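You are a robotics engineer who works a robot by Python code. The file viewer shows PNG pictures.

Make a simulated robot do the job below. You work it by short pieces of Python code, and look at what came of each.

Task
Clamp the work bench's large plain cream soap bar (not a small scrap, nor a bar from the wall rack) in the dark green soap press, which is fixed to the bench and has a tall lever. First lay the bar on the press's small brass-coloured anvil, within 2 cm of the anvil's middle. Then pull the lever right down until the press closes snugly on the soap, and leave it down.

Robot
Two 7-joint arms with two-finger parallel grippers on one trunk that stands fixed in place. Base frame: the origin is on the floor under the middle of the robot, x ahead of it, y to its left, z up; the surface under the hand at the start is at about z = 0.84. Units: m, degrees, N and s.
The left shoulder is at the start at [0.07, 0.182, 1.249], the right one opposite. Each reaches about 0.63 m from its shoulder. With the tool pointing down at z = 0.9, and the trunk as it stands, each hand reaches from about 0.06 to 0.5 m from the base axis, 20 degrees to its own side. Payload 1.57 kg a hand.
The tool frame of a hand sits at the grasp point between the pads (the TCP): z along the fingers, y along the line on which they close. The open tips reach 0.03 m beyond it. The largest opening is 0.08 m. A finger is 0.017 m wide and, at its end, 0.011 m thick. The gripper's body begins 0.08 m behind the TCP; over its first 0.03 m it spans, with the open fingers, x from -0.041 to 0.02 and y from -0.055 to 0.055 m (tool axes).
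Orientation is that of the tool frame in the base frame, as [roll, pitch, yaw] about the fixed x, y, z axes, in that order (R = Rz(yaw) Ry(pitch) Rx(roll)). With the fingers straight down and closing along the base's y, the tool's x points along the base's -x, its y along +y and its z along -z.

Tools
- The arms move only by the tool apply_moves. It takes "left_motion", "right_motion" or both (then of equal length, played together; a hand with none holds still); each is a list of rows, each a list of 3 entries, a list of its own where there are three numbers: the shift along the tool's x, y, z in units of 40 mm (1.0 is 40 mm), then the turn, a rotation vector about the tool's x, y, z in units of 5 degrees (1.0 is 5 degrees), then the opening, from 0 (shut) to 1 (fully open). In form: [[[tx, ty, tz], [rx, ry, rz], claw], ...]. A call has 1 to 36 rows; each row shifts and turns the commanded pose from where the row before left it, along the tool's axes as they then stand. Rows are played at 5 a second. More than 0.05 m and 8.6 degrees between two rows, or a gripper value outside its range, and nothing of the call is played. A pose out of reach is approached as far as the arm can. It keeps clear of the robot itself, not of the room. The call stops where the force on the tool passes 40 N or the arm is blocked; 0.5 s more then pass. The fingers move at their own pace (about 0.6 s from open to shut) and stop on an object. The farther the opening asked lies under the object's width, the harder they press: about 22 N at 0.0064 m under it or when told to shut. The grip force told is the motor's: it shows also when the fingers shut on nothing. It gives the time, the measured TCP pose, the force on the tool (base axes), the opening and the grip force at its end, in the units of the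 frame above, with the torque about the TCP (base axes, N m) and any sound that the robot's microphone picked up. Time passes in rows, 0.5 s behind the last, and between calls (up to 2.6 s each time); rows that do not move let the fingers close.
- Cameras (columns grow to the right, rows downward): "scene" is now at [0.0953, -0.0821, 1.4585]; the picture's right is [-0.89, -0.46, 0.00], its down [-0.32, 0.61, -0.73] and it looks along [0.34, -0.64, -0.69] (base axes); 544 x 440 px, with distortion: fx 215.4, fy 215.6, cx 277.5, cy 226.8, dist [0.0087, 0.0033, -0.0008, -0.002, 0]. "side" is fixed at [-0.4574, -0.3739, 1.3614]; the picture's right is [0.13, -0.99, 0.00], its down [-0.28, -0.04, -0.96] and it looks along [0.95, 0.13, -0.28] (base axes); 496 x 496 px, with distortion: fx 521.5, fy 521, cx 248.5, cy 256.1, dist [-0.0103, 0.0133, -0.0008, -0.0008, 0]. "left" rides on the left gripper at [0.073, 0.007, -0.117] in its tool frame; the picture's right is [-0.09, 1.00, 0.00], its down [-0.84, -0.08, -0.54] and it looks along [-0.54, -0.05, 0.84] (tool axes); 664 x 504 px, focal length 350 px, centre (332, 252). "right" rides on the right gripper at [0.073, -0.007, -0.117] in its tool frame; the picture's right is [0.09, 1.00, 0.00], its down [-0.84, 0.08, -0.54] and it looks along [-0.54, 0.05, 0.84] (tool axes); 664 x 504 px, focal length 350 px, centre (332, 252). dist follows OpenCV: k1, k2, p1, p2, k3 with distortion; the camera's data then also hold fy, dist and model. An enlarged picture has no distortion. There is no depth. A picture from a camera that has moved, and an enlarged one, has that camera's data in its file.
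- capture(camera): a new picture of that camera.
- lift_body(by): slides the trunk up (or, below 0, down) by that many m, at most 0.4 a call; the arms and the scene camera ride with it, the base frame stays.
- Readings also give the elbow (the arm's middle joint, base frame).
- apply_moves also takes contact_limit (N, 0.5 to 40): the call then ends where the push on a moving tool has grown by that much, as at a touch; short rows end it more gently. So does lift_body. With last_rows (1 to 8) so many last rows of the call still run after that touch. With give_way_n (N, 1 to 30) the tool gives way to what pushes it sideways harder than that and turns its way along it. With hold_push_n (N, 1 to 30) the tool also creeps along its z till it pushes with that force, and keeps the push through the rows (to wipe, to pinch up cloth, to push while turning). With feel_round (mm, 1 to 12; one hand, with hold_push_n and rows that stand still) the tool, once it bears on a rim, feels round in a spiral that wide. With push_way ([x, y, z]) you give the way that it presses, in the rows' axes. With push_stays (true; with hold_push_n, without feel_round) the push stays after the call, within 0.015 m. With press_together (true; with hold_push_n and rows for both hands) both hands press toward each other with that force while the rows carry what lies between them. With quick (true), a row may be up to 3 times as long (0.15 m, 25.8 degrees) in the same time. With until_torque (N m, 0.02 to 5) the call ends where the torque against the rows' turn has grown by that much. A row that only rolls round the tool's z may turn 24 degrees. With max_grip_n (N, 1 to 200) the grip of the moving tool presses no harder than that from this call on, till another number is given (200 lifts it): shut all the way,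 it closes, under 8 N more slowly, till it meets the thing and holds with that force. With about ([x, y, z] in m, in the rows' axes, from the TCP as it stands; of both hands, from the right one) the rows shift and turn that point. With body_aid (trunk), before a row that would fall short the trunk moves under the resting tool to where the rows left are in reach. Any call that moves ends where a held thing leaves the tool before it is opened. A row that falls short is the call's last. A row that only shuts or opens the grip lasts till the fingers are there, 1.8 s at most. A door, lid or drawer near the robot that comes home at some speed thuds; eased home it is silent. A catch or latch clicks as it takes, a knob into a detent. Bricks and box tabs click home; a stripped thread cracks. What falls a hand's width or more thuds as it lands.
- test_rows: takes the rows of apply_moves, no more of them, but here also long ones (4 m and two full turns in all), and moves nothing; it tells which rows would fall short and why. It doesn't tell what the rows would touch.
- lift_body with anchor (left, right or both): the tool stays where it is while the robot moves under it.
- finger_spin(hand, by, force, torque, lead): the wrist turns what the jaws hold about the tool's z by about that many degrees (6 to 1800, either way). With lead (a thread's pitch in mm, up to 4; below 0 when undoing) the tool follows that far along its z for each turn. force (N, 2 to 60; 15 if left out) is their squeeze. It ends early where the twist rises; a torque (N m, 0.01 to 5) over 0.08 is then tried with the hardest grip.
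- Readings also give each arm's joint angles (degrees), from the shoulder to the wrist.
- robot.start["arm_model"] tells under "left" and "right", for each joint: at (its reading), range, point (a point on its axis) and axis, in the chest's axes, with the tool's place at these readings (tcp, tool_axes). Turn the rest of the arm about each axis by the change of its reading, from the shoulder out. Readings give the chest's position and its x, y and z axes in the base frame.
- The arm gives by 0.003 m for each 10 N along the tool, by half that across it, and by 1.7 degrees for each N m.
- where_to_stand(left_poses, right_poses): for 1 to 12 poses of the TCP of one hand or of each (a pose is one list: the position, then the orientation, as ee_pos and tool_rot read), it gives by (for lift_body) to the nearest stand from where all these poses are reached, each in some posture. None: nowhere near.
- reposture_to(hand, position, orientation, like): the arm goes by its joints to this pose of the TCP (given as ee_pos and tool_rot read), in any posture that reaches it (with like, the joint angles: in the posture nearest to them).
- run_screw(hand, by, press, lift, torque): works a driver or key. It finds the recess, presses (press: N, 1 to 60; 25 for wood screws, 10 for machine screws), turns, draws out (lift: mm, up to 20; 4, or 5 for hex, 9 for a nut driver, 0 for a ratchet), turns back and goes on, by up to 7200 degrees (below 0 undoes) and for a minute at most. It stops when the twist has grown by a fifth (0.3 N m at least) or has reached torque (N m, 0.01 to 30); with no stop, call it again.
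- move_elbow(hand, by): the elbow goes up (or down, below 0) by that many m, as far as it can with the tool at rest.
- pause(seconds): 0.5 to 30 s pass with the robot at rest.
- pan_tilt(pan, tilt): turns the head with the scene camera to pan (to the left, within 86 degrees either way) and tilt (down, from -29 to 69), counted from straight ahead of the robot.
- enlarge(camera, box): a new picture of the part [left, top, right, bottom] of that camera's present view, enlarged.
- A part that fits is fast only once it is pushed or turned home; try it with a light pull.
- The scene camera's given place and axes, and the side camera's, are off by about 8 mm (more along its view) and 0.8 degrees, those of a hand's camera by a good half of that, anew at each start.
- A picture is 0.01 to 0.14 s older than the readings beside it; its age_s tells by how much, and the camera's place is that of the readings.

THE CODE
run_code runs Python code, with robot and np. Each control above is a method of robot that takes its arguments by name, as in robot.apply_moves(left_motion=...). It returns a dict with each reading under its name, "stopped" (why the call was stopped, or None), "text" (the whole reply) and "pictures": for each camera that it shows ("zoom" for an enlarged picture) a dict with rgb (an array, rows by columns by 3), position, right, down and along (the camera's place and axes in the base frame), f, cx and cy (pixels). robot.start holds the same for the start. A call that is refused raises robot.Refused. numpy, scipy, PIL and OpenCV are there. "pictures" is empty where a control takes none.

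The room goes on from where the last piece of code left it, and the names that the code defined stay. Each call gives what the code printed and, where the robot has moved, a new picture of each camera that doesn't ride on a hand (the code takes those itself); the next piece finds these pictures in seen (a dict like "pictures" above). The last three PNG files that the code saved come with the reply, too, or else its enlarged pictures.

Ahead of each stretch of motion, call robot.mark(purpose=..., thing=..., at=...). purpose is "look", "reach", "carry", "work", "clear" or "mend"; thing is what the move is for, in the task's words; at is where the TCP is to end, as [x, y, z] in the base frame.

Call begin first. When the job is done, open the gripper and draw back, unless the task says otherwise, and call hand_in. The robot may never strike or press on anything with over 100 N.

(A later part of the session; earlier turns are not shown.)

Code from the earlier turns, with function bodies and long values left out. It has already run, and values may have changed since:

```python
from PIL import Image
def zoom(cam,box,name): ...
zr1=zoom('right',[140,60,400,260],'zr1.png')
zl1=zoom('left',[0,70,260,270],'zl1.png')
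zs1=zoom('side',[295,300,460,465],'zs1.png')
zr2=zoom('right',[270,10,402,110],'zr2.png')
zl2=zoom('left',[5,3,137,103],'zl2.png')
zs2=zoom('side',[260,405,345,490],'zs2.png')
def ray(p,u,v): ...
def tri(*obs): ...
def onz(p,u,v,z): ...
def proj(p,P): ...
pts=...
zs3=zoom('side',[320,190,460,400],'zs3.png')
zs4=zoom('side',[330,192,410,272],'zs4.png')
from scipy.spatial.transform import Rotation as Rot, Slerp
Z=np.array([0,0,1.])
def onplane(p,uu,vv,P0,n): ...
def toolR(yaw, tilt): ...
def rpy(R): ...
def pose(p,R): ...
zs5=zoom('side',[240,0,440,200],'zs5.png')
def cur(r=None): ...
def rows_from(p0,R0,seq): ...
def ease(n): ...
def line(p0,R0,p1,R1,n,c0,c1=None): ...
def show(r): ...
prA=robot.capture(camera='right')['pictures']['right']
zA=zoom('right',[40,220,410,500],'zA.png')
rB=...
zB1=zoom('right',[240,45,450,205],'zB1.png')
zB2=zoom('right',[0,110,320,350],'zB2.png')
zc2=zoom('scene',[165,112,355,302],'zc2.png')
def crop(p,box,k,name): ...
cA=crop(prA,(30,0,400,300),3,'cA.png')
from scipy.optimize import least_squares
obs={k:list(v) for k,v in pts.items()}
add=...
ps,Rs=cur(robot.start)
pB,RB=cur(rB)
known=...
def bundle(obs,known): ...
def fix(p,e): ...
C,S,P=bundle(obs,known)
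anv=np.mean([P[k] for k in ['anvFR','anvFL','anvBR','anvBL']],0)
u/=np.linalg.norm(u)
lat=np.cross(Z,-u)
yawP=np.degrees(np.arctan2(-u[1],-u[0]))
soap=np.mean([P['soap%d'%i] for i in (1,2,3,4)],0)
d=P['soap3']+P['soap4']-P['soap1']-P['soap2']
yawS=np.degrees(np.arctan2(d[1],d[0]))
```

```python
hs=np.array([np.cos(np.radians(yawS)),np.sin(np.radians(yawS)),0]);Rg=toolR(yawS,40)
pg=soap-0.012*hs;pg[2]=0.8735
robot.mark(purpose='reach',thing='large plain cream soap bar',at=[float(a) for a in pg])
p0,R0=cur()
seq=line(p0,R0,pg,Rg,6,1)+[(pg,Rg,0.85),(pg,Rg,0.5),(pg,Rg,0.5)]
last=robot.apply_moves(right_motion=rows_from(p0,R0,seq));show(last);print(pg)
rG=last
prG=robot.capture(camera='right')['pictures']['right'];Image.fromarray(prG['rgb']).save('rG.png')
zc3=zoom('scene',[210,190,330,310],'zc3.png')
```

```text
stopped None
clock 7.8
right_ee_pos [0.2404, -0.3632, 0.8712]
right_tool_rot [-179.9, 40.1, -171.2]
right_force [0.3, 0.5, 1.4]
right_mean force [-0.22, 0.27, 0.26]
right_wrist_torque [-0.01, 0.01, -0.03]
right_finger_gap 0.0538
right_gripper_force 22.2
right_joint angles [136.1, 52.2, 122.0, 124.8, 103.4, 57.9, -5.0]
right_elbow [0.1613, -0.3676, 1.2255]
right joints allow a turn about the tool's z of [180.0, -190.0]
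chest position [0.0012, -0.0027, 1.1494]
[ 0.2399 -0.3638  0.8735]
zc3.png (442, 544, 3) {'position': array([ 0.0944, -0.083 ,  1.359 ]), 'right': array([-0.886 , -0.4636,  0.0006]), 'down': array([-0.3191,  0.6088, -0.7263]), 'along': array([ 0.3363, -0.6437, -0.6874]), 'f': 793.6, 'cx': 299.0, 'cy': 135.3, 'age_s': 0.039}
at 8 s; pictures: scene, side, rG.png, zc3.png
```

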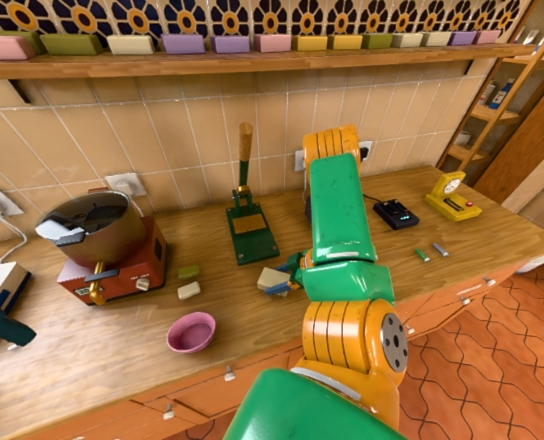

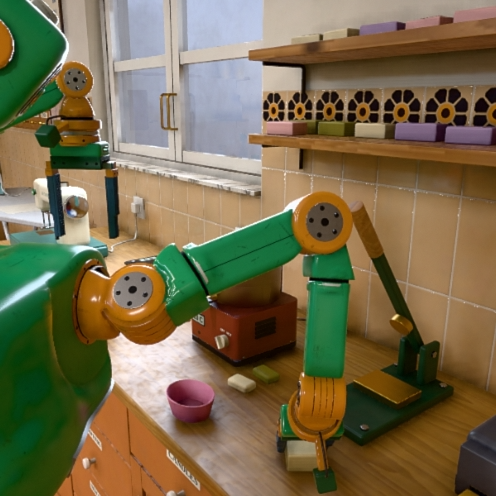

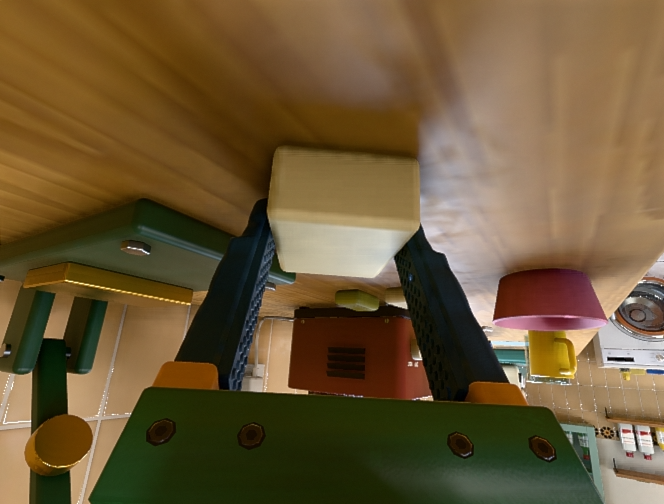

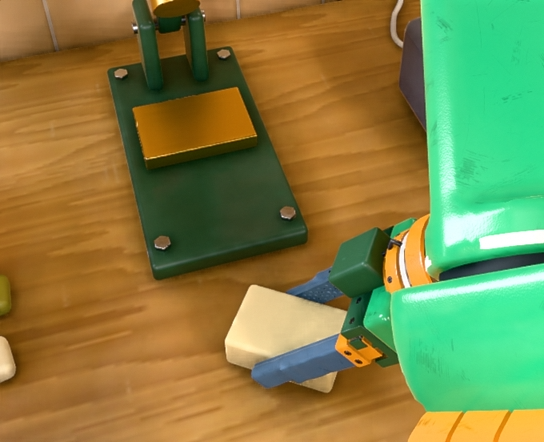

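```python
def bez(cp,s):
    cp=[np.array(c,float) for c in cp]
    while len(cp)>1: cp=[a*(1-s)+b*s for a,b in zip(cp,cp[1:])]
    return cp[0]
def sm(s,a,b):
    t=np.clip((s-a)/(b-a),0,1);return float(0.5*t+0.5*t*t*(3-2*t))
Rp=toolR(yawP,40)
pp=anv+0.0115*u;pp[2]=0.8712+0.033
pre=pp+0.013*Z
p0,R0=cur()
sl=Slerp([0,1],Rot.from_matrix([R0,Rp]))
cp=[p0,p0+0.075*Z,pre+0.09*u+0.012*Z,pre]
seq=[(bez(cp,s),sl(sm(s,0.08,0.85)).as_matrix(),0.5) for s in ease(17)]
rows=rows_from(p0,R0,seq)
print(max(np.linalg.norm(r[0])*0.04 for r in rows),max(np.linalg.norm(r[1])*5 for r in rows))
t=robot.test_rows(right_motion=rows)['text'];print(t)
if 'every row is in reach' in t:
    robot.mark(purpose='carry',thing='large plain cream soap bar',at=[float(a) for a in pp])
    last=robot.apply_moves(right_motion=rows);show(last);print(pre)
    rP=last
    prP=robot.capture(camera='right')['pictures']['right'];Image.fromarray(prP['rgb']).save('rP.png')
    zs6=zoom('side',[300,290,460,450],'zs6.png')
    zP=zoom('right',[180,60,500,300],'zP.png')
```

```text
0.022830515451603594 6.989393552691029
every row is in reach
stopped None
clock 12.1
right_ee_pos [0.418, -0.5035, 0.9164]
right_tool_rot [179.7, 39.6, 134.9]
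right_force [-0.1, -0.3, -1.7]
right_wrist_torque [0.03, 0.04, -0.01]
right_finger_gap 0.0538
right_gripper_force 21.6
right_joint angles [119.8, 25.5, 145.9, 84.5, 123.6, 11.7, 72.8]
right_elbow [0.2454, -0.2873, 1.228]
right joints allow a turn about the tool's z of [100.0, -340.0]
chest position [0.0034, -0.0017, 1.1489]
[ 0.4177 -0.5003  0.9172]
zs6.png (496, 496, 3) {'position': array([-0.4574, -0.3739,  1.3614]), 'right': array([ 0.1305, -0.9914,  0.    ]), 'down': array([-0.2761, -0.0363, -0.9604]), 'along': array([ 0.9522,  0.1254, -0.2785]), 'f': 1607.7, 'cx': -158.8, 'cy': -104.8, 'age_s': 0.03}
zP.png (504, 664, 3) {'position': array([ 0.319 , -0.4153,  0.9589]), 'right': array([ 0.6537,  0.7547, -0.0555]), 'down': array([ 0.2634, -0.1583,  0.9516]), 'along': array([ 0.7093, -0.6367, -0.3023]), 'f': 726.7, 'cx': 315.4, 'cy': 401.4, 'age_s': 0.055}
at 12 s; pictures: scene, side, rP.png, zs6.png, zP.png
```

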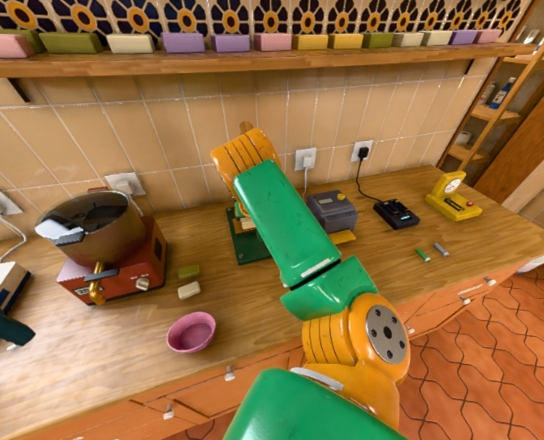

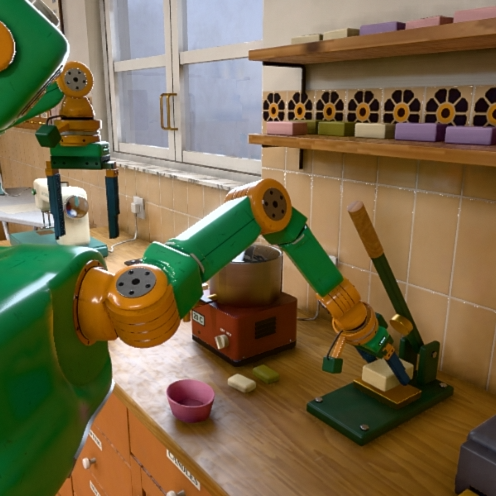

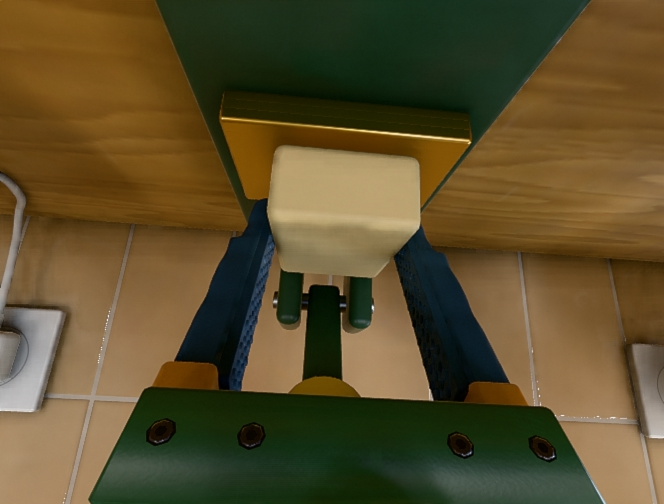

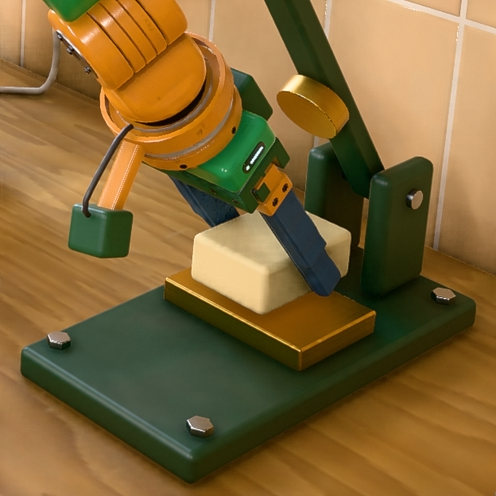

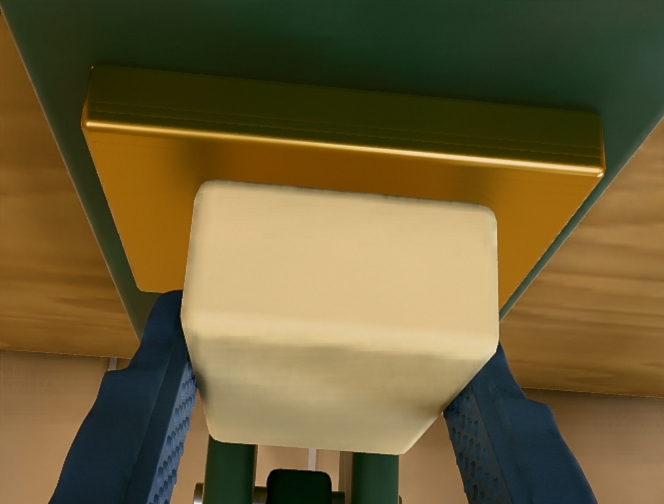

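```python
zP['cam']='right';zP['st']='rP';prP['cam']='right';prP['st']='rP'
obs['anvFR'].append((zP,81,126));obs['anvFL'].append((zP,606,175));obs['anvBR'].append((zP,137,291));obs['pinR'].append((prP,273,300))
C,S,P=bundle(obs,known)
for c in C: print(c,C[c][:3],np.degrees(C[c][3:]))
print(S['rP'])
anv=np.mean([P[k] for k in ['anvFR','anvFL','anvBR','anvBL']],0);print(anv)
F=np.array([u,lat,Z])
for k in ('pinR','ram','tip','hbase','anvFR','anvBL'): print(k,F@(P[k]-anv))
a=fix(zP,C['right']+S['rP']);b=fix(zs6,C['side']+S['s'])
cs=[tri((a,179,322),(b,266,268)),tri((a,501,350),(b,191,235))]
for c,e in cs: print(F@(c-anv),e)
zt=np.mean([c[0][2] for c in cs])
for o in [(179,322),(501,350),(210,441),(413,456)]: print(F@(onz(a,*o,zt)-anv))
print('tcp',F@(cur()[0]-anv))
```

```text
rms 0.49165808053405297 3.034276820349838
right [-0.0019 -0.0036 -0.0071] [-0.2354  0.1864  0.1224]
left [-0.0016 -0.     -0.0091] [ 0.0789 -0.4585 -0.0773]
side [-0.0022 -0.0019  0.0083] [ 0.0982 -0.0186 -0.2514]
scene [-0.0006 -0.0062  0.0017] [-0.5029  0.0711  0.0445]
[ 0.0002 -0.     -0.0004 -0.0007  0.0009 -0.0012]
[ 0.4254 -0.5107  0.8719]
pinR [-0.0916 -0.0337  0.048 ]
ram [-0.0192 -0.002   0.11  ]
tip [ 0.1185 -0.0011  0.344 ]
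hbase [ 0.0592 -0.0015  0.2611]
anvFR [ 0.0349 -0.0493  0.0001]
anvBL [-0.0353  0.0492 -0.0001]
[ 0.04   -0.0261  0.0409] [0.0014 0.0014]
[0.0413 0.0265 0.0406] [0.0002 0.0002]
[ 0.0432 -0.0261  0.0408]
[0.0421 0.0262 0.0408]
[-0.0347 -0.026   0.0408]
[-0.0355  0.0277  0.0408]
tcp [ 0.0103 -0.0002  0.0445]
at 12 s; pictures: none, as the robot has not moved
```

```python
p0,R0=cur()
tgt=p0-0.002*u-0.016*Z
seq=[(p0+(tgt-p0)*s,R0,0.5) for s in (0.25,0.5,0.68,0.8,0.9,1.0)]
last=robot.apply_moves(right_motion=rows_from(p0,R0,seq),contact_limit=3);show(last);print(last['text'][:300])
zs7=zoom('side',[340,320,440,420],'zs7.png')
zP2=zoom('right',[180,60,500,300],'zP2.png')
```

```text
stopped stopped in row 5 (right hand): the force on the tool changed by as much as was asked; the commanded pose now lies on the row's line, as far along as the tool got
clock 13.7
right_ee_pos [0.4184, -0.5027, 0.9055]
right_tool_rot [179.8, 39.9, 135.1]
right_force [0.4, -0.8, -1.0]
right_wrist_torque [-0.02, -0.04, -0.01]
right_finger_gap 0.0538
right_gripper_force 21.9
right_joint angles [114.7, 22.8, 143.4, 82.9, 123.7, 15.5, 78.1]
right_elbow [0.2549, -0.2776, 1.2145]
right joints allow a turn about the tool's z of [100.0, -340.0]
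chest position [0.0034, -0.0016, 1.149]
clock: 13.7
left_ee_pos: [0.3306, -0.0041, 1.1866]
left_tool_rot: [-180.0, -0.1, -179.9]
left_force: [-0.1, 0.2, 0.1]
left_wrist_torque: [0.02, -0.05, 0.0]
left_finger_gap: 0.0799
left_gripper_force: 0.1
left_joint angles: [134.9, -4.0, -91.7, 48.2, 129.0, -114.5, 60.4]
left_elbow: [0.221, 0.1437, 1
zs7.png (496, 496, 3) {'position': array([-0.4574, -0.3739,  1.3614]), 'right': array([ 0.1305, -0.9914,  0.    ]), 'down': array([-0.2761, -0.0363, -0.9604]), 'along': array([ 0.9522,  0.1254, -0.2785]), 'f': 2571.8, 'cx': -451.7, 'cy': -315.9, 'age_s': 0.031}
zP2.png (504, 664, 3) {'position': array([ 0.3193, -0.4158,  0.9477]), 'right': array([ 0.6521,  0.7559, -0.0574]), 'down': array([ 0.2605, -0.1523,  0.9534]), 'along': array([ 0.7119, -0.6367, -0.2963]), 'f': 726.7, 'cx': 315.4, 'cy': 401.4, 'age_s': 0.056}
at 14 s; pictures: scene, side, zs7.png, zP2.png
```

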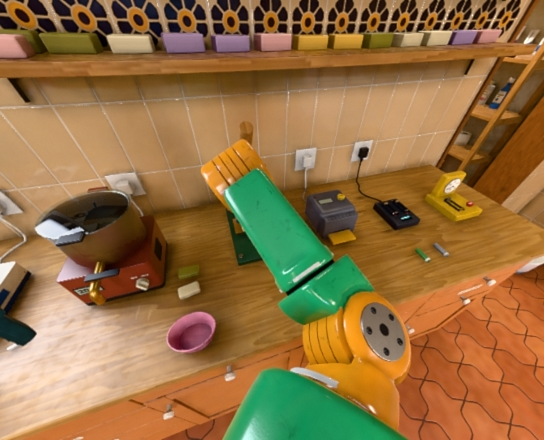

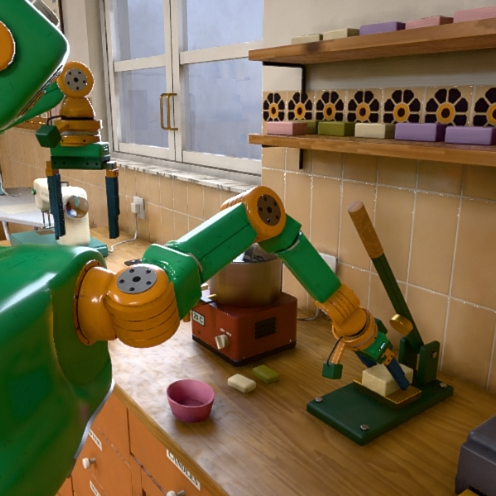

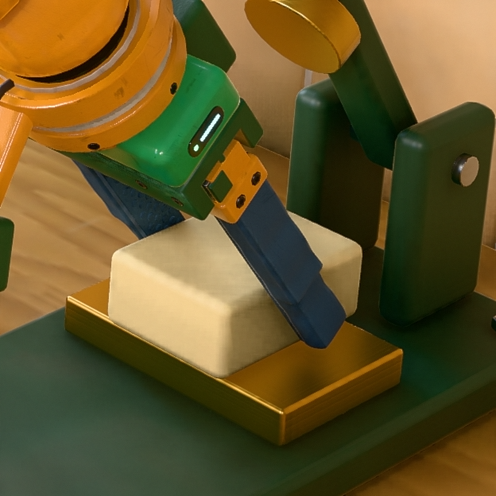

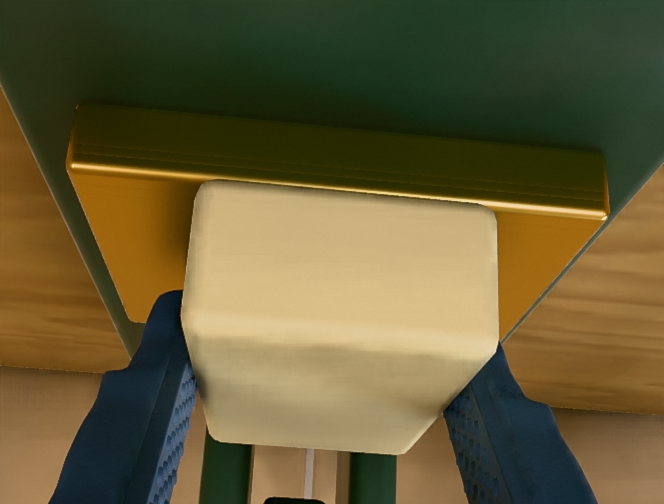

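```python
piv=anv+F.T@np.array([-0.0916,-0.0008,0.048])
d=F@(P['tip']-piv);e0=np.degrees(np.arctan2(d[2],d[0]));print(e0,np.hypot(d[0],d[2]))
def lev(r,e,n=0):
    e=np.radians(e);return piv+r*(u*np.cos(e)+Z*np.sin(e))+n*(u*np.sin(e)-Z*np.cos(e))
p0,R0=cur()
for dz in (0,0.08,0.14):
  for r_,t0 in ((0.32,0),(0.32,8),(0.32,15),(0.32,25)):
    s=[(lev(0.15,e0,0.10),toolR(yawP,40),1),(lev(0.34,e0,0.04)-dz*Z,toolR(yawP,30),1),(lev(r_,e0)-dz*Z,toolR(yawP,t0),1)]
    for e in (45,35,25,15,8,0): s.append((lev(r_,e)-dz*Z,toolR(yawP,t0+e0-e),1))
    print(dz,r_,t0,robot.test_rows(right_motion=rows_from(p0,R0,s))['text'])
for t0 in (0,8,15,25):
    print(t0,robot.where_to_stand(right_poses=[pose(lev(0.32,e),toolR(yawP,t0+e0-e)) for e in (e0,40,25,10,0)])['text'])
```

```text
54.62932774789597 0.36303421623377424
0 0.32 0 right hand would fall short: row 3, 6, 7, 8, 9 (row 3: joint 7 at its end (1 is at the shoulder); short by 0.013 m and 8.0 degrees; the last pose is in reach with the trunk moved by 0.05 m; with body_aid the robot looks for a place from which the rows are in reach)
0 0.32 8 right hand would fall short: row 3, 7, 8, 9 (row 3: joint 7 at its end (1 is at the shoulder); short by 0.005 m and 2.0 degrees; the last pose is in reach with the trunk moved by 0.05 m; with body_aid the robot looks for a place from which the rows are in reach)
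0 0.32 15 right hand would fall short: row 6, 7, 8, 9 (row 6: joint 1, 4 at its end (1 is at the shoulder); short by 0.017 m and 3.0 degrees; the last pose is in reach with the trunk moved by 0.05 m; with body_aid the robot looks for a place from which the rows are in reach)
0 0.32 25 right hand would fall short: row 6, 7, 8, 9 (row 6: joint 1, 4 at its end (1 is at the shoulder); short by 0.045 m and 8.0 degrees; another posture of the arm reaches the last pose; with body_aid the robot looks for a place from which the rows are in reach)
0.08 0.32 0 right hand would fall short: row 7, 8, 9 (row 7: joint 4 at its end (1 is at the shoulder); short by 0.048 m and 9.0 degrees; another posture of the arm reaches the last pose; with body_aid the robot looks for a place from which the rows are in reach)
0.08 0.32 8 right hand would fall short: row 6, 7, 8, 9 (row 6: joint 4 at its end (1 is at the shoulder); short by 0.016 m and 3.0 degrees; another posture of the arm reaches the last pose; with body_aid the robot looks for a place from which the rows are in reach)
0.08 0.32 15 right hand would fall short: row 6, 7, 8, 9 (row 6: joint 4 at its end (1 is at the shoulder); short by 0.035 m and 6.0 degrees; another posture of the arm reaches the last pose; with body_aid the robot looks for a place from which the rows are in reach)
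0.08 0.32 25 right hand would fall short: row 5, 6, 7, 8, 9 (row 5: joint 4 at its end (1 is at the shoulder); short by 0.006 m and 1.0 degrees; another posture of the arm reaches the last pose; with body_aid the robot looks for a place from which the rows are in reach)
0.14 0.32 0 right hand would fall short: row 7, 8, 9 (row 7: joint 2, 4, 5 at its end (1 is at the shoulder); short by 0.014 m and 3.0 degrees; another posture of the arm reaches the last pose; with body_aid the robot looks for a place from which the rows are in reach)
0.14 0.32 8 right hand would fall short: row 6, 7, 8, 9 (row 6: joint 4 at its end (1 is at the shoulder); short by 0.006 m and 1.0 degrees; another posture of the arm reaches the last pose; with body_aid the robot looks for a place from which the rows are in reach)
0.14 0.32 15 right hand would fall short: row 6, 7, 8, 9 (row 6: joint 4 at its end (1 is at the shoulder); short by 0.032 m and 6.0 degrees; another posture of the arm reaches the last pose; with body_aid the robot looks for a place from which the rows are in reach)
0.14 0.32 25 right hand would fall short: row 5, 6, 7, 8, 9 (row 5: joint 4 at its end (1 is at the shoulder); short by 0.005 m and 1.0 degrees; another posture of the arm reaches the last pose; with body_aid the robot looks for a place from which the rows are in reach)
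0 by: None
8 by: None
15 by: None
25 by: None
at 14 s; pictures: scene, side
```

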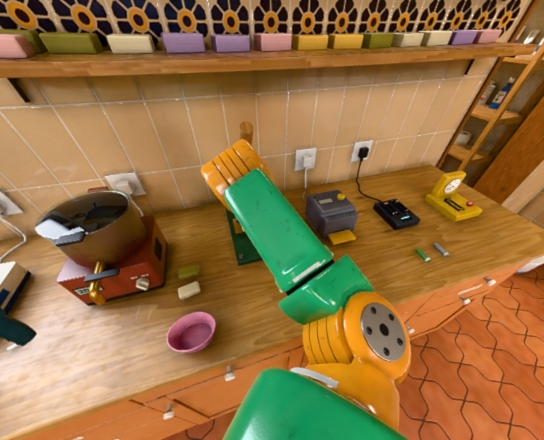

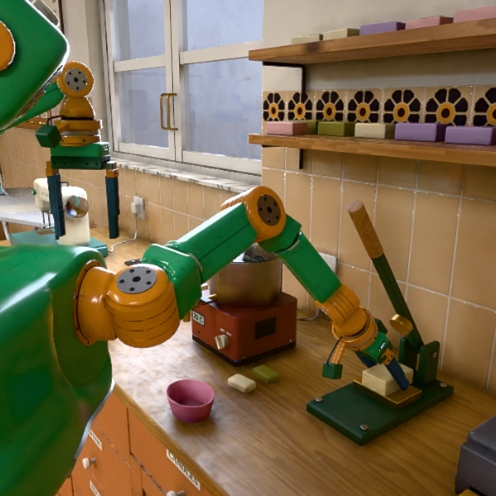

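```python
def levR(e,al,ph,flip=False):
    e,al,ph=np.radians([e,al,ph])
    a=u*np.cos(e)+Z*np.sin(e);top=-(u*np.sin(e)-Z*np.cos(e))
    side=np.cos(ph)*top-np.sin(ph)*lat
    z=-(np.cos(al)*a+np.sin(al)*side);y=np.cos(ph)*lat+np.sin(ph)*top
    if flip:y=-y
    return np.column_stack([np.cross(y,z),y,z])
for flip in (False,True):
  for al in (40,50,60):
    for ph in (60,75,90):
        Rl=levR(e0,al,ph,flip)
        s=[(lev(0.15,e0,0.11),toolR(yawP,40),1),(lev(0.32,e0)-0.06*Rl[:,2],Rl,1),(lev(0.32,e0),Rl,1)]
        for e in (45,35,25,15,8,-1): s.append((lev(0.32,e),levR(e,al,ph,flip),0))
        Re=levR(1,al,ph,flip);s.append((lev(0.32,1)-0.07*Re[:,2],Re,1))
        print(flip,al,ph,round(np.degrees(Rot.from_matrix(R0.T@Rl).magnitude())),robot.test_rows(right_motion=rows_from(p0,R0,s))['text'][:170])
am=robot.start['arm_model']['right']
def fk(q,chest):
    Rr=np.eye(3);t=np.zeros(3);pp_=[]
    for i in range(7):
        c=np.array(am['point'][i]);pp_.append(Rr@c+t+chest)
        Ri=Rot.from_rotvec(np.array(am['axis'][i])/np.linalg.norm(am['axis'][i])*np.radians(q[i]-am['at'][i])).as_matrix()
        t=Rr@(c-Ri@c)+t;Rr=Rr@Ri
    return Rr@np.array(am['tcp'])+t+chest,Rr@np.array(am['tool_axes']).T,np.array(pp_)
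print(fk(last['right_joint angles'],np.array(last['chest position'])),cur())
```

```text
False 40 60 73 right hand would fall short: row 2, 3, 4, 7, 8, 9 (row 2: joint 7 at its end (1 is at the shoulder); short by 0.088 m and 26.0 degrees; another posture of the arm reaches
False 40 75 86 right hand would fall short: row 2, 3, 4 (row 2: joint 7 at its end (1 is at the shoulder); short by 0.089 m and 31.0 degrees; another posture of the arm reaches the last
False 40 90 98 right hand would fall short: row 2, 3, 4 (row 2: joint 7 at its end (1 is at the shoulder); short by 0.088 m and 37.0 degrees; another posture of the arm reaches the last
False 50 60 79 right hand would fall short: row 2, 3, 4 (row 2: joint 7 at its end (1 is at the shoulder); short by 0.096 m and 31.0 degrees; another posture of the arm reaches the last
False 50 75 90 right hand would fall short: row 2, 3, 4 (row 2: joint 7 at its end (1 is at the shoulder); short by 0.091 m and 34.0 degrees; another posture of the arm reaches the last
False 50 90 102 right hand would fall short: row 2, 3, 4 (row 2: joint 7 at its end (1 is at the shoulder); short by 0.086 m and 37.0 degrees; another posture of the arm reaches the last
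False 60 60 86 right hand would fall short: row 2, 3, 4 (row 2: joint 7 at its end (1 is at the shoulder); short by 0.104 m and 36.0 degrees; another posture of the arm reaches the last
False 60 75 96 right hand would fall short: row 2, 3, 4 (row 2: joint 7 at its end (1 is at the shoulder); short by 0.095 m and 38.0 degrees; another posture of the arm reaches the last
False 60 90 107 right hand would fall short: row 2, 3, 4 (row 2: joint 7 at its end (1 is at the shoulder); short by 0.082 m and 40.0 degrees; another posture of the arm reaches the last
True 40 60 123 right hand would fall short: row 2, 3, 7, 8, 9 (row 2: the arm is stretched; short by 0.016 m and 8.0 degrees; another posture of the arm reaches the last pose; with body
True 40 75 109 every row is in reach
True 40 90 95 every row is in reach
True 50 60 125 right hand would fall short: row 2, 3 (row 2: the arm is stretched; short by 0.034 m and 17.0 degrees; another posture of the arm reaches the last pose; with body_aid the
True 50 75 111 right hand would fall short: row 2 (row 2: joint 6 at its end (1 is at the shoulder); short by 0.005 m and 2.0 degrees; another posture of the arm reaches the last pose; 
True 50 90 98 every row is in reach
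True 60 60 127 right hand would fall short: row 2, 3 (row 2: the arm is stretched; short by 0.05 m and 26.0 degrees; another posture of the arm reaches the last pose; with body_aid the 
True 60 75 115 right hand would fall short: row 2, 3 (row 2: joint 6 at its end (1 is at the shoulder); short by 0.02 m and 9.0 degrees; another posture of the arm reaches the last pose
True 60 90 102 every row is in reach
(array([ 0.4174, -0.5012,  0.911 ]), array([[-0.5389,  0.7051,  0.4608],
       [ 0.5385,  0.7091, -0.4553],
       [-0.6478,  0.0027, -0.7619]]), array([[ 0.0704, -0.1296,  1.1491],
       [ 0.0704, -0.1819,  1.1492],
       [ 0.1252, -0.2072,  1.1746],
       [ 0.256 , -0.2787,  1.2155],
       [ 0.2891, -0.3241,  1.1766],
       [ 0.3206, -0.4056,  1.071 ],
       [ 0.3459, -0.4306,  1.0291]])) (array([ 0.4184, -0.5027,  0.9055]), array([[-0.5434,  0.7043,  0.4568],
       [ 0.5415,  0.7099, -0.4503],
       [-0.6414,  0.0027, -0.7672]]))
at 14 s; pictures: scene, side
```

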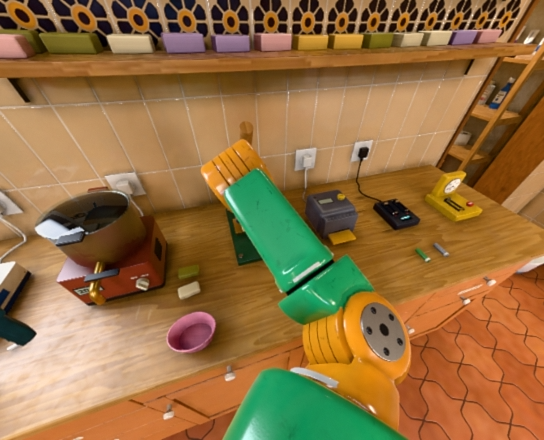

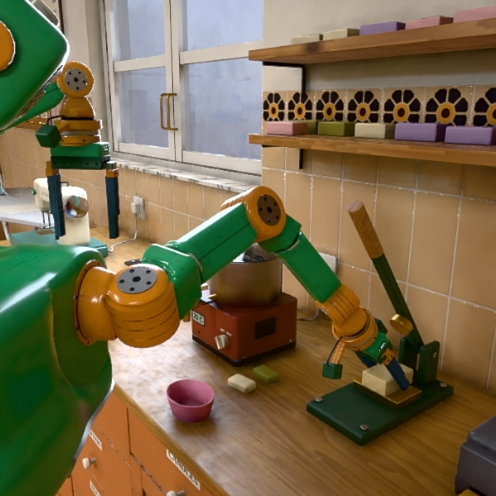

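```python
AL,PH,RR=55,90,0.318
def boxpts(lo,hi,st=0.006):
    g=np.meshgrid(*[np.linspace(a,b,max(2,int((b-a)/st)+1)) for a,b in zip(lo,hi)]);return np.stack([x.ravel() for x in g],1)
def handpts(c):
    g=0.04*c
    return np.vstack([boxpts([-0.01,g,-0.08],[0.01,g+0.015,0.03]),boxpts([-0.01,-g-0.015,-0.08],[0.01,-g,0.03]),
      boxpts([-0.048,-0.06,-0.115],[0.02,0.06,-0.08],0.01),boxpts([-0.042,-0.042,-0.25],[0.042,0.042,-0.115],0.012),boxpts([0.06,-0.03,-0.16],[0.11,0.015,-0.105],0.01)])
def clear(p,R,c,e=e0):
    H=handpts(c)@R.T+p
    a=lev(1,e)-piv;t=np.clip((H-piv)@a,0,0.363);dl=np.linalg.norm(H-piv-np.outer(t,a),axis=1).min()-0.013
    dr=np.linalg.norm(H-lev(0.092,e,0.015),axis=1).min()-0.022
    L=(H-anv)@F.T-[0.002,0,0.014];ds=np.linalg.norm(np.maximum(np.abs(L)-[0.04,0.027,0.015],0),axis=1).min()
    return np.array([dl,dr,ds,H[:,2].min()-0.84])
p0,R0=cur()
Rl=levR(e0,AL,PH,True);pl=lev(RR,e0,0.001)
cp=[p0,p0-0.13*R0[:,2]+0.02*u,lev(0.33,e0,0.09)-0.09*lat,pl-0.16*Rl[:,2],pl-0.10*Rl[:,2],pl]
ss=np.linspace(0,1,400);pp_=np.array([bez(cp,s) for s in ss]);Ls=np.r_[0,np.cumsum(np.linalg.norm(np.diff(pp_,axis=0),axis=1))];print(Ls[-1])
sl=Slerp([0,1],Rot.from_matrix([R0,Rl]))
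path=[(bez(cp,np.interp(s*Ls[-1],Ls,ss)),sl(sm(s,0.12,0.84)).as_matrix(),1) for s in ease(30)]
for q,Q,c in path: print(F@(q-anv),clear(q,Q,c))
seq=[(p0,R0,1),(p0,R0,1)]+path
rows=rows_from(p0,R0,seq)
print(max(np.linalg.norm(r[0])*0.04 for r in rows),max(np.linalg.norm(r[1])*5 for r in rows))
print(robot.test_rows(right_motion=rows_from(p0,R0,path+[(lev(RR,e),levR(e,AL,PH,True),0) for e in (44,33,22,11,-1)]))['text'])
print('end',clear(lev(RR,0),levR(0,AL,PH,True),1,0))
for px in [(355,240),(333,245),(357,228),(327,233)]: print(F@(onz(seen['scene'],*px,0.85)-anv))
```

```text
0.45433493601564195
[0.0149 0.0006 0.0378] [0.0382 0.0357 0.0122 0.0402]
[0.0204 0.0003 0.0433] [0.0395 0.0425 0.0125 0.0457]
[ 0.0268 -0.0003  0.05  ] [0.0408 0.0509 0.0128 0.0524]
[ 0.0341 -0.0014  0.0579] [0.0422 0.0605 0.0118 0.0603]
[ 0.0421 -0.003   0.0671] [0.0435 0.06   0.0135 0.0695]
[ 0.0508 -0.0052  0.0776] [0.0451 0.0595 0.0208 0.0801]
[ 0.0598 -0.0082  0.0892] [0.0477 0.0594 0.0322 0.0915]
[ 0.0691 -0.0119  0.102 ] [0.0505 0.0613 0.0473 0.1039]
[ 0.0784 -0.0164  0.1159] [0.0537 0.064  0.0644 0.1173]
[ 0.0876 -0.0216  0.1308] [0.0573 0.0696 0.0827 0.1313]
[ 0.0965 -0.0275  0.1466] [0.0614 0.078  0.1017 0.1461]
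[ 0.1049 -0.034   0.1631] [0.066  0.0892 0.1211 0.1613]
[ 0.1128 -0.041   0.1804] [0.0656 0.1029 0.1406 0.1769]
[ 0.1199 -0.0484  0.1982] [0.0617 0.1187 0.16   0.1929]
[ 0.1262 -0.0559  0.2165] [0.0581 0.134  0.1792 0.209 ]
[ 0.1316 -0.0634  0.2351] [0.0553 0.1497 0.1978 0.2254]
[ 0.1359 -0.0707  0.2538] [0.0533 0.1665 0.2163 0.242 ]
[ 0.139  -0.0775  0.2726] [0.0521 0.1839 0.2344 0.2587]
[ 0.1407 -0.0833  0.2914] [0.0517 0.2011 0.2515 0.2756]
[ 0.1405 -0.0873  0.31  ] [0.0517 0.2175 0.2672 0.2927]
[ 0.137  -0.0871  0.3278] [0.0504 0.231  0.2804 0.3091]
[ 0.1287 -0.0773  0.3382] [0.0437 0.2341 0.2844 0.3184]
[ 0.1207 -0.0634  0.3373] [0.0344 0.2252 0.2786 0.3168]
[ 0.1143 -0.0505  0.3329] [0.0287 0.2158 0.2715 0.3123]
[ 0.1091 -0.0389  0.3276] [0.026  0.2072 0.2646 0.307 ]
[ 0.1048 -0.0287  0.3223] [0.0257 0.1997 0.2581 0.3017]
[ 0.101  -0.0198  0.3175] [0.0259 0.1934 0.2522 0.2969]
[ 0.0979 -0.0121  0.3132] [0.026  0.1883 0.2471 0.2926]
[ 0.0953 -0.0058  0.3096] [0.026  0.1842 0.2428 0.289 ]
[ 0.0933 -0.0008  0.3067] [0.026  0.1812 0.2395 0.2861]
0.020733420119293453 7.933154542817189
every row is in reach
end [0.027  0.181  0.159  0.0199]
[ 0.157  -0.3115 -0.0219]
[ 0.1554 -0.2336 -0.0219]
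[ 0.1101 -0.3486 -0.0219]
[ 0.1016 -0.2399 -0.0219]
at 14 s; pictures: scene, side
```

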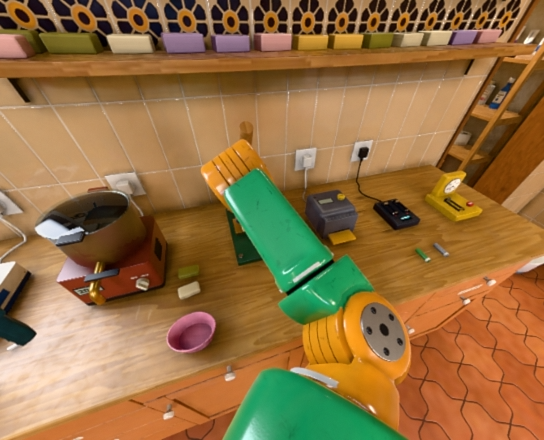

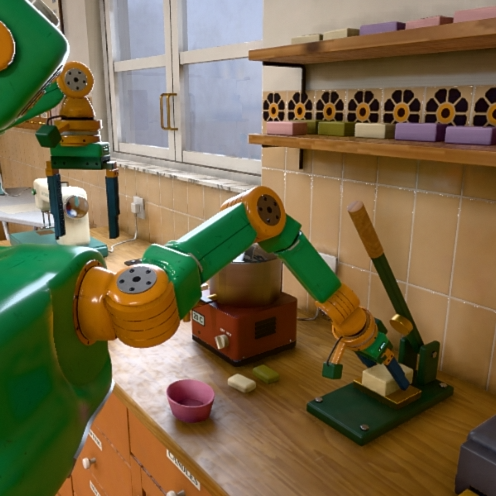

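```python
def pathat(s): return bez(cp,np.interp(s*Ls[-1],Ls,ss)),sl(sm(s,0.12,0.84)).as_matrix()
S1=0.22
seq=[(p0,R0,1),(p0,R0,1)]+[(*pathat(s*S1),1) for s in ease(6)]
robot.mark(purpose='clear',thing='large plain cream soap bar',at=[float(a) for a in seq[-1][0]])
last=robot.apply_moves(right_motion=rows_from(p0,R0,seq));show(last);print(seq[-1][0])
prC=robot.capture(camera='right')['pictures']['right'];Image.fromarray(prC['rgb']).save('rC.png')
zs8=zoom('side',[340,320,440,420],'zs8.png')
```

```text
stopped None
clock 16.0
right_ee_pos [0.3642, -0.4666, 0.9814]
right_tool_rot [-177.9, 43.6, 145.2]
right_force [0.1, 0.5, -0.9]
right_wrist_torque [0.04, -0.02, 0.01]
right_finger_gap 0.0795
right_gripper_force 0.1
right_joint angles [126.8, 5.9, 123.0, 115.3, 127.5, 41.9, 67.8]
right_elbow [0.2503, -0.2195, 1.2665]
right joints allow a turn about the tool's z of [160.0, -310.0]
chest position [0.0024, -0.0014, 1.1485]
[ 0.3633 -0.4683  0.9809]
zs8.png (496, 496, 3) {'position': array([-0.4574, -0.3739,  1.3614]), 'right': array([ 0.1305, -0.9914,  0.    ]), 'down': array([-0.2761, -0.0363, -0.9604]), 'along': array([ 0.9522,  0.1254, -0.2785]), 'f': 2571.8, 'cx': -451.7, 'cy': -315.9, 'age_s': 0.033}
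at 16 s; pictures: scene, side, rC.png, zs8.png
```

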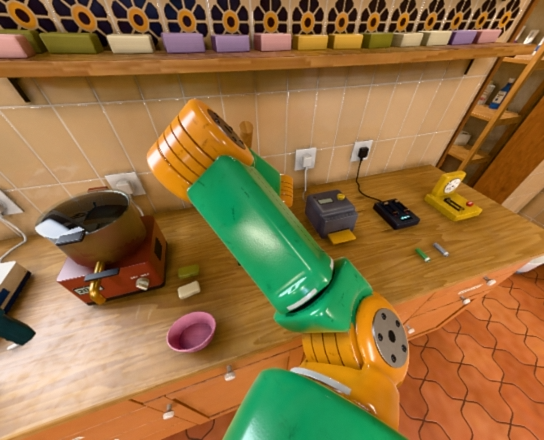

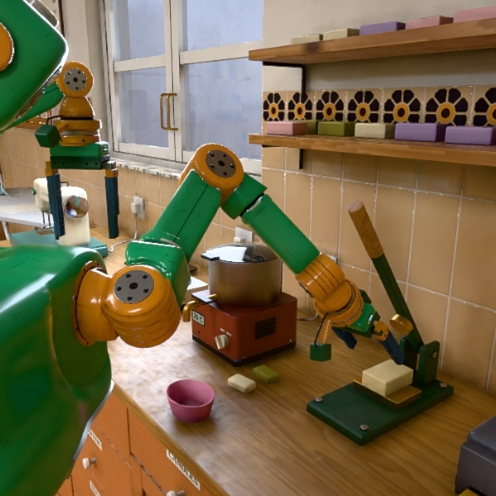

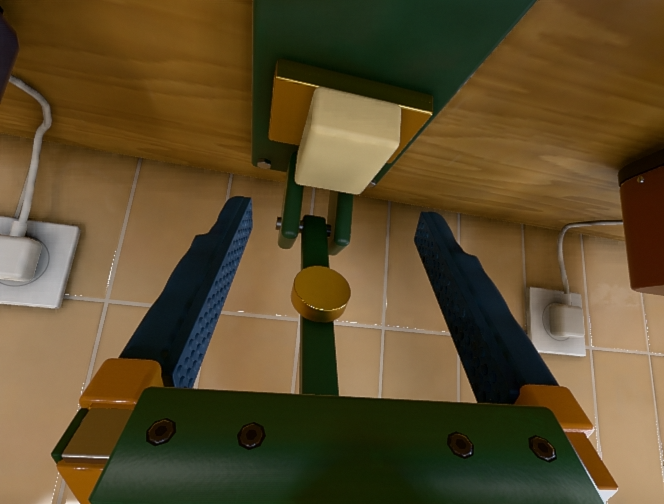

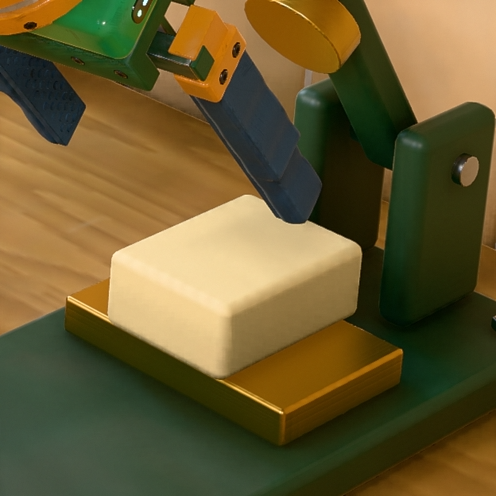

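```python
pc,Rc=cur()
seq=[(*pathat(S1+s*(1-S1)),1) for s in ease(23)]
rows=rows_from(pc,Rc,seq)
print(max(np.linalg.norm(r[0])*0.04 for r in rows),max(np.linalg.norm(r[1])*5 for r in rows))
t=robot.test_rows(right_motion=rows_from(pc,Rc,seq+[(lev(RR,e),levR(e,AL,PH,True),0) for e in np.linspace(50,-1,12)]))['text'];print(t)
if 'every row is in reach' in t:
    robot.mark(purpose='reach',thing="soap press's tall lever",at=[float(a) for a in pl])
    last=robot.apply_moves(right_motion=rows);show(last);print(pl)
    prL=robot.capture(camera='right')['pictures']['right'];Image.fromarray(prL['rgb']).save('rL.png')
    zs9=zoom('side',[280,130,460,310],'zs9.png')
    zc9=zoom('scene',[200,80,340,220],'zc9.png')
```

```text
0.021107611902716962 7.802203933037687
every row is in reach
stopped None
clock 21.0
right_ee_pos [0.3569, -0.4464, 1.1781]
right_tool_rot [-128.9, 41.9, -95.4]
right_force [0.2, 0.2, 0.2]
right_wrist_torque [0.01, -0.01, 0.01]
right_finger_gap 0.0795
right_gripper_force 0.0
right_joint angles [148.2, 31.4, 98.1, 66.3, 85.9, 102.7, 29.9]
right_elbow [0.166, -0.3141, 1.2938]
right joints allow a turn about the tool's z of [140.0, -210.0]
chest position [0.0027, -0.0025, 1.1489]
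[ 0.3589 -0.4452  1.1787]
zs9.png (496, 496, 3) {'position': array([-0.4574, -0.3739,  1.3614]), 'right': array([ 0.1305, -0.9914,  0.    ]), 'down': array([-0.2761, -0.0363, -0.9604]), 'along': array([ 0.9522,  0.1254, -0.2785]), 'f': 1432.2, 'cx': -86.6, 'cy': 347.0, 'age_s': 0.053}
zc9.png (442, 544, 3) {'position': array([ 0.0949, -0.083 ,  1.3568]), 'right': array([-0.886 , -0.4636,  0.001 ]), 'down': array([-0.3194,  0.6088, -0.7262]), 'along': array([ 0.3361, -0.6437, -0.6875]), 'f': 684.2, 'cx': 295.3, 'cy': 462.9, 'age_s': 0.033}
at 21 s; pictures: scene, side, rL.png, zs9.png, zc9.png
```

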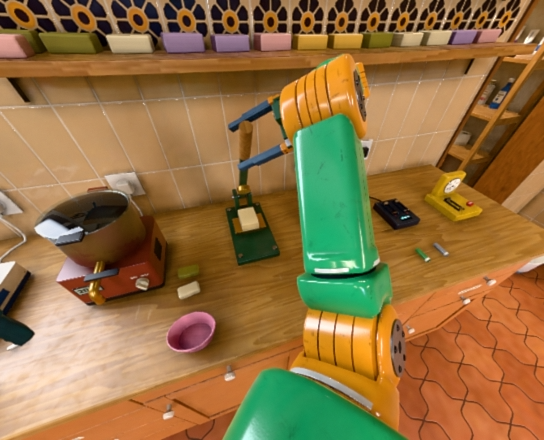

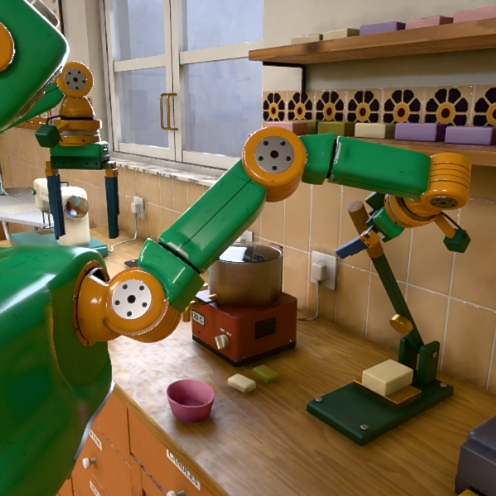

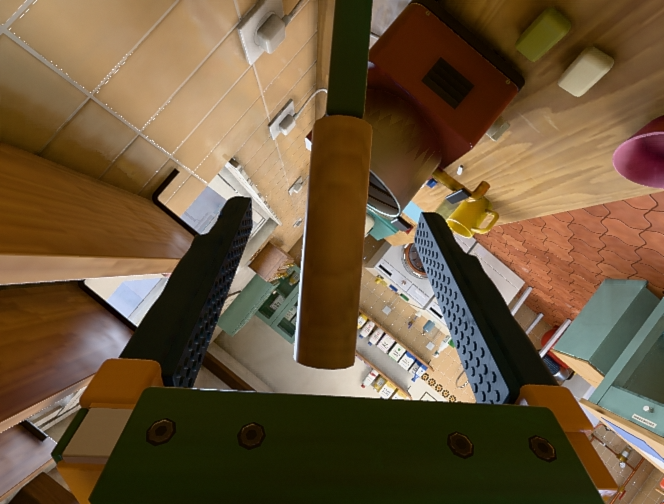

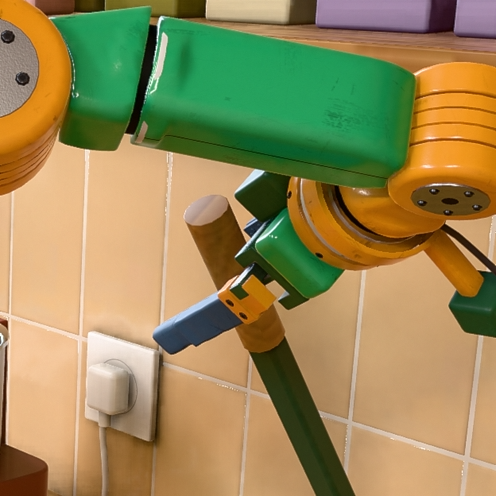

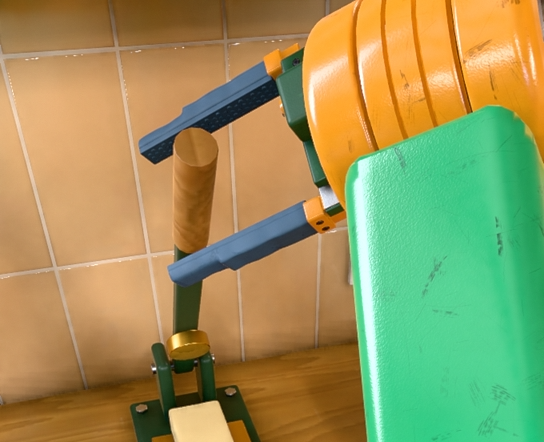

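```python
pc,Rc=cur()
robot.mark(purpose='work',thing="soap press's tall lever",at=[float(a) for a in lev(RR,2)])
def arc(p,R,de):
    Q=Rot.from_rotvec(np.cross(Z,u)*np.radians(de)).as_matrix();return piv+Q@(p-piv),Q@R
print(arc(pc,Rc,45.6)[0],lev(RR,9))
seq=[(pc,Rc,0.6),(pc,Rc,0.15),(pc,Rc,0.15)]+[(*arc(pc,Rc,45.6*s),0.15) for s in ease(18)]
rows=rows_from(pc,Rc,seq)
t=robot.test_rows(right_motion=rows)['text'];print(t)
if 'every row is in reach' in t and np.linalg.norm(seq[-1][0]-lev(RR,9))<0.006:
    last=robot.apply_moves(right_motion=rows);show(last);print([l for l in last['text'].split('\n') if not l.startswith(('left','right'))])
    prM=robot.capture(camera='right')['pictures']['right'];Image.fromarray(prM['rgb']).save('rM.png')
    zs10=zoom('side',[340,320,440,420],'zs10.png')
```

```text
[ 0.266  -0.3552  0.9681] [ 0.2677 -0.3537  0.9697]
every row is in reach
stopped None
clock 26.5
right_ee_pos [0.266, -0.3546, 0.968]
right_tool_rot [-94.9, 7.2, -80.4]
right_force [-1.7, -0.5, 0.4]
right_wrist_torque [-0.08, -0.22, 0.06]
right_finger_gap 0.0258
right_gripper_force 22.2
right_joint angles [152.1, 72.1, 108.0, 115.3, 84.5, 94.9, -93.2]
right_elbow [0.0979, -0.3964, 1.1871]
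right joints allow a turn about the tool's z of [260.0, -80.0]
chest position [0.0011, -0.0036, 1.1484]
['clock: 26.5', 'trunk travel left (down, up): [-0.786, 0.154]', 'chest position: [0.0011, -0.0036, 1.1484]', 'chest axes: [[1.0, -0.0001, -0.001], [0.0001, 1.0, 0.0023], [0.001, -0.0023, 1.0]]', 'head pan, tilt: [-62.4, 43.3]']
zs10.png (496, 496, 3) {'position': array([-0.4574, -0.3739,  1.3614]), 'right': array([ 0.1305, -0.9914,  0.    ]), 'down': array([-0.2761, -0.0363, -0.9604]), 'along': array([ 0.9522,  0.1254, -0.2785]), 'f': 2571.8, 'cx': -451.7, 'cy': -315.9, 'age_s': 0.041}
at 27 s; pictures: scene, side, rM.png, zs10.png
```

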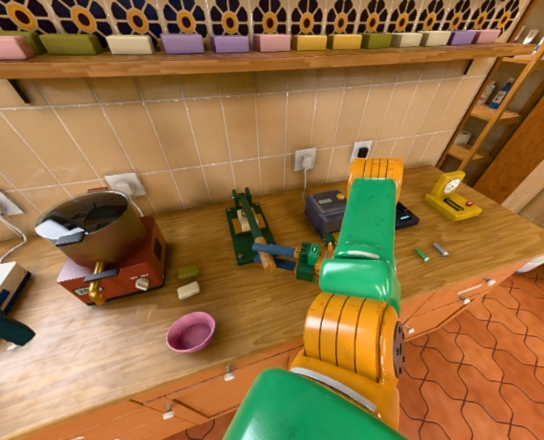

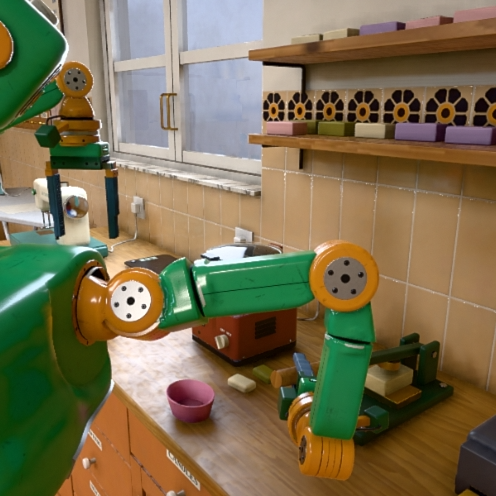

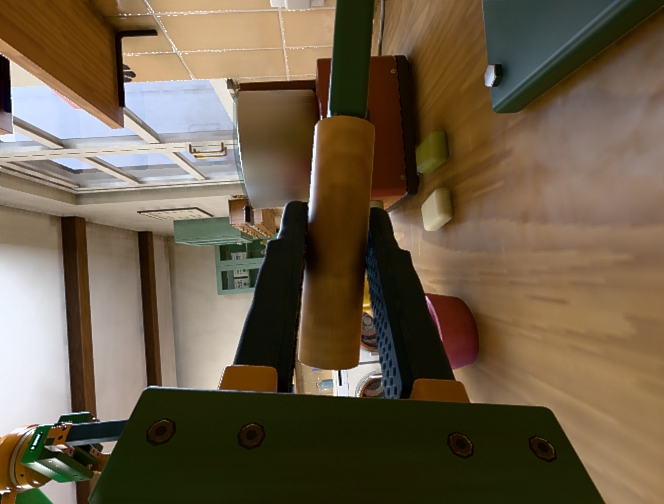

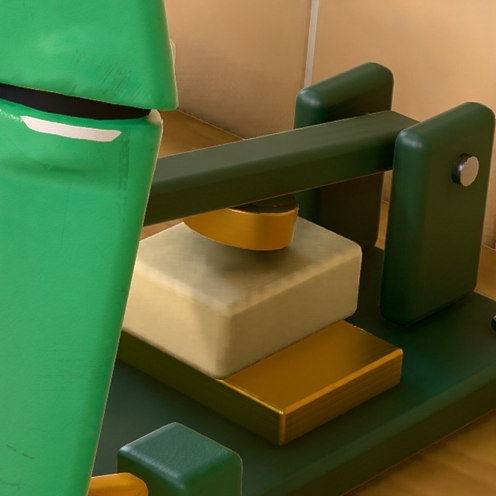

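```python
def elev(p):
    d=F@(p-piv);return np.degrees(np.arctan2(d[2],d[0])),np.hypot(d[0],d[2]),d[1]
pc,Rc=cur();print(elev(pc))
des=list(np.cumsum([0.8,0.85,0.85,0.7,0.5,0.35]+[0.2]*28))
seq=[(*arc(pc,Rc,d),0.15) for d in des]
rows=rows_from(pc,Rc,seq)
t=robot.test_rows(right_motion=rows)['text'];print(t)
if 'every row is in reach' in t:
    last=robot.apply_moves(right_motion=rows,contact_limit=10);show(last);print([l for l in last['text'].split('\n') if not l.startswith(('left','right'))])
    print(elev(cur()[0]))
    prN=robot.capture(camera='right')['pictures']['right'];Image.fromarray(prN['rgb']).save('rN.png')
    zs11=zoom('side',[340,320,440,420],'zs11.png')
    zc11=zoom('scene',[205,180,305,280],'zc11.png')
```

```text
(np.float64(8.684573913887396), np.float64(0.31828616671457843), np.float64(-0.001895229579999675))
every row is in reach
stopped stopped in row 13 (right hand): the force on the tool changed by as much as was asked; the commanded pose now lies on the row's line, as far along as the tool got
clock 29.7
right_ee_pos [0.2647, -0.3541, 0.9422]
right_tool_rot [-92.2, 3.1, -80.1]
right_force [-1.8, 0.0, 2.7]
right_wrist_torque [0.01, -0.04, -0.01]
right_finger_gap 0.0258
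right_gripper_force 21.9
right_joint angles [152.8, 82.5, 111.0, 107.0, 81.9, 92.9, -98.0]
right_elbow [0.0798, -0.4007, 1.149]
right joints allow a turn about the tool's z of [270.0, -70.0]
chest position [0.0009, -0.0026, 1.1478]
['clock: 29.7', 'trunk travel left (down, up): [-0.787, 0.153]', 'chest position: [0.0009, -0.0026, 1.1478]', 'chest axes: [[1.0, 0.0001, -0.0004], [-0.0001, 1.0, 0.0016], [0.0004, -0.0016, 1.0]]', 'head pan, tilt: [-62.4, 43.3]', "stopped in row 13 (right hand): the force on the tool changed by as much as was asked; the commanded pose now lies on the row's line, as far along as the tool got"]
(np.float64(4.030505212805598), np.float64(0.31669202121919693), np.float64(-0.002462945086442206))
zs11.png (496, 496, 3) {'position': array([-0.4574, -0.3739,  1.3614]), 'right': array([ 0.1305, -0.9914,  0.    ]), 'down': array([-0.2761, -0.0363, -0.9604]), 'along': array([ 0.9522,  0.1254, -0.2785]), 'f': 2571.8, 'cx': -451.7, 'cy': -315.9, 'age_s': 0.023}
zc11.png (442, 544, 3) {'position': array([ 0.0925, -0.0822,  1.3583]), 'right': array([-0.886 , -0.4636, -0.0003]), 'down': array([-0.3181,  0.6084, -0.7271]), 'along': array([ 0.3373, -0.6441, -0.6865]), 'f': 952.5, 'cx': 370.9, 'cy': 206.4, 'age_s': 0.036}
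at 30 s; pictures: scene, side, rN.png, zs11.png, zc11.png
```

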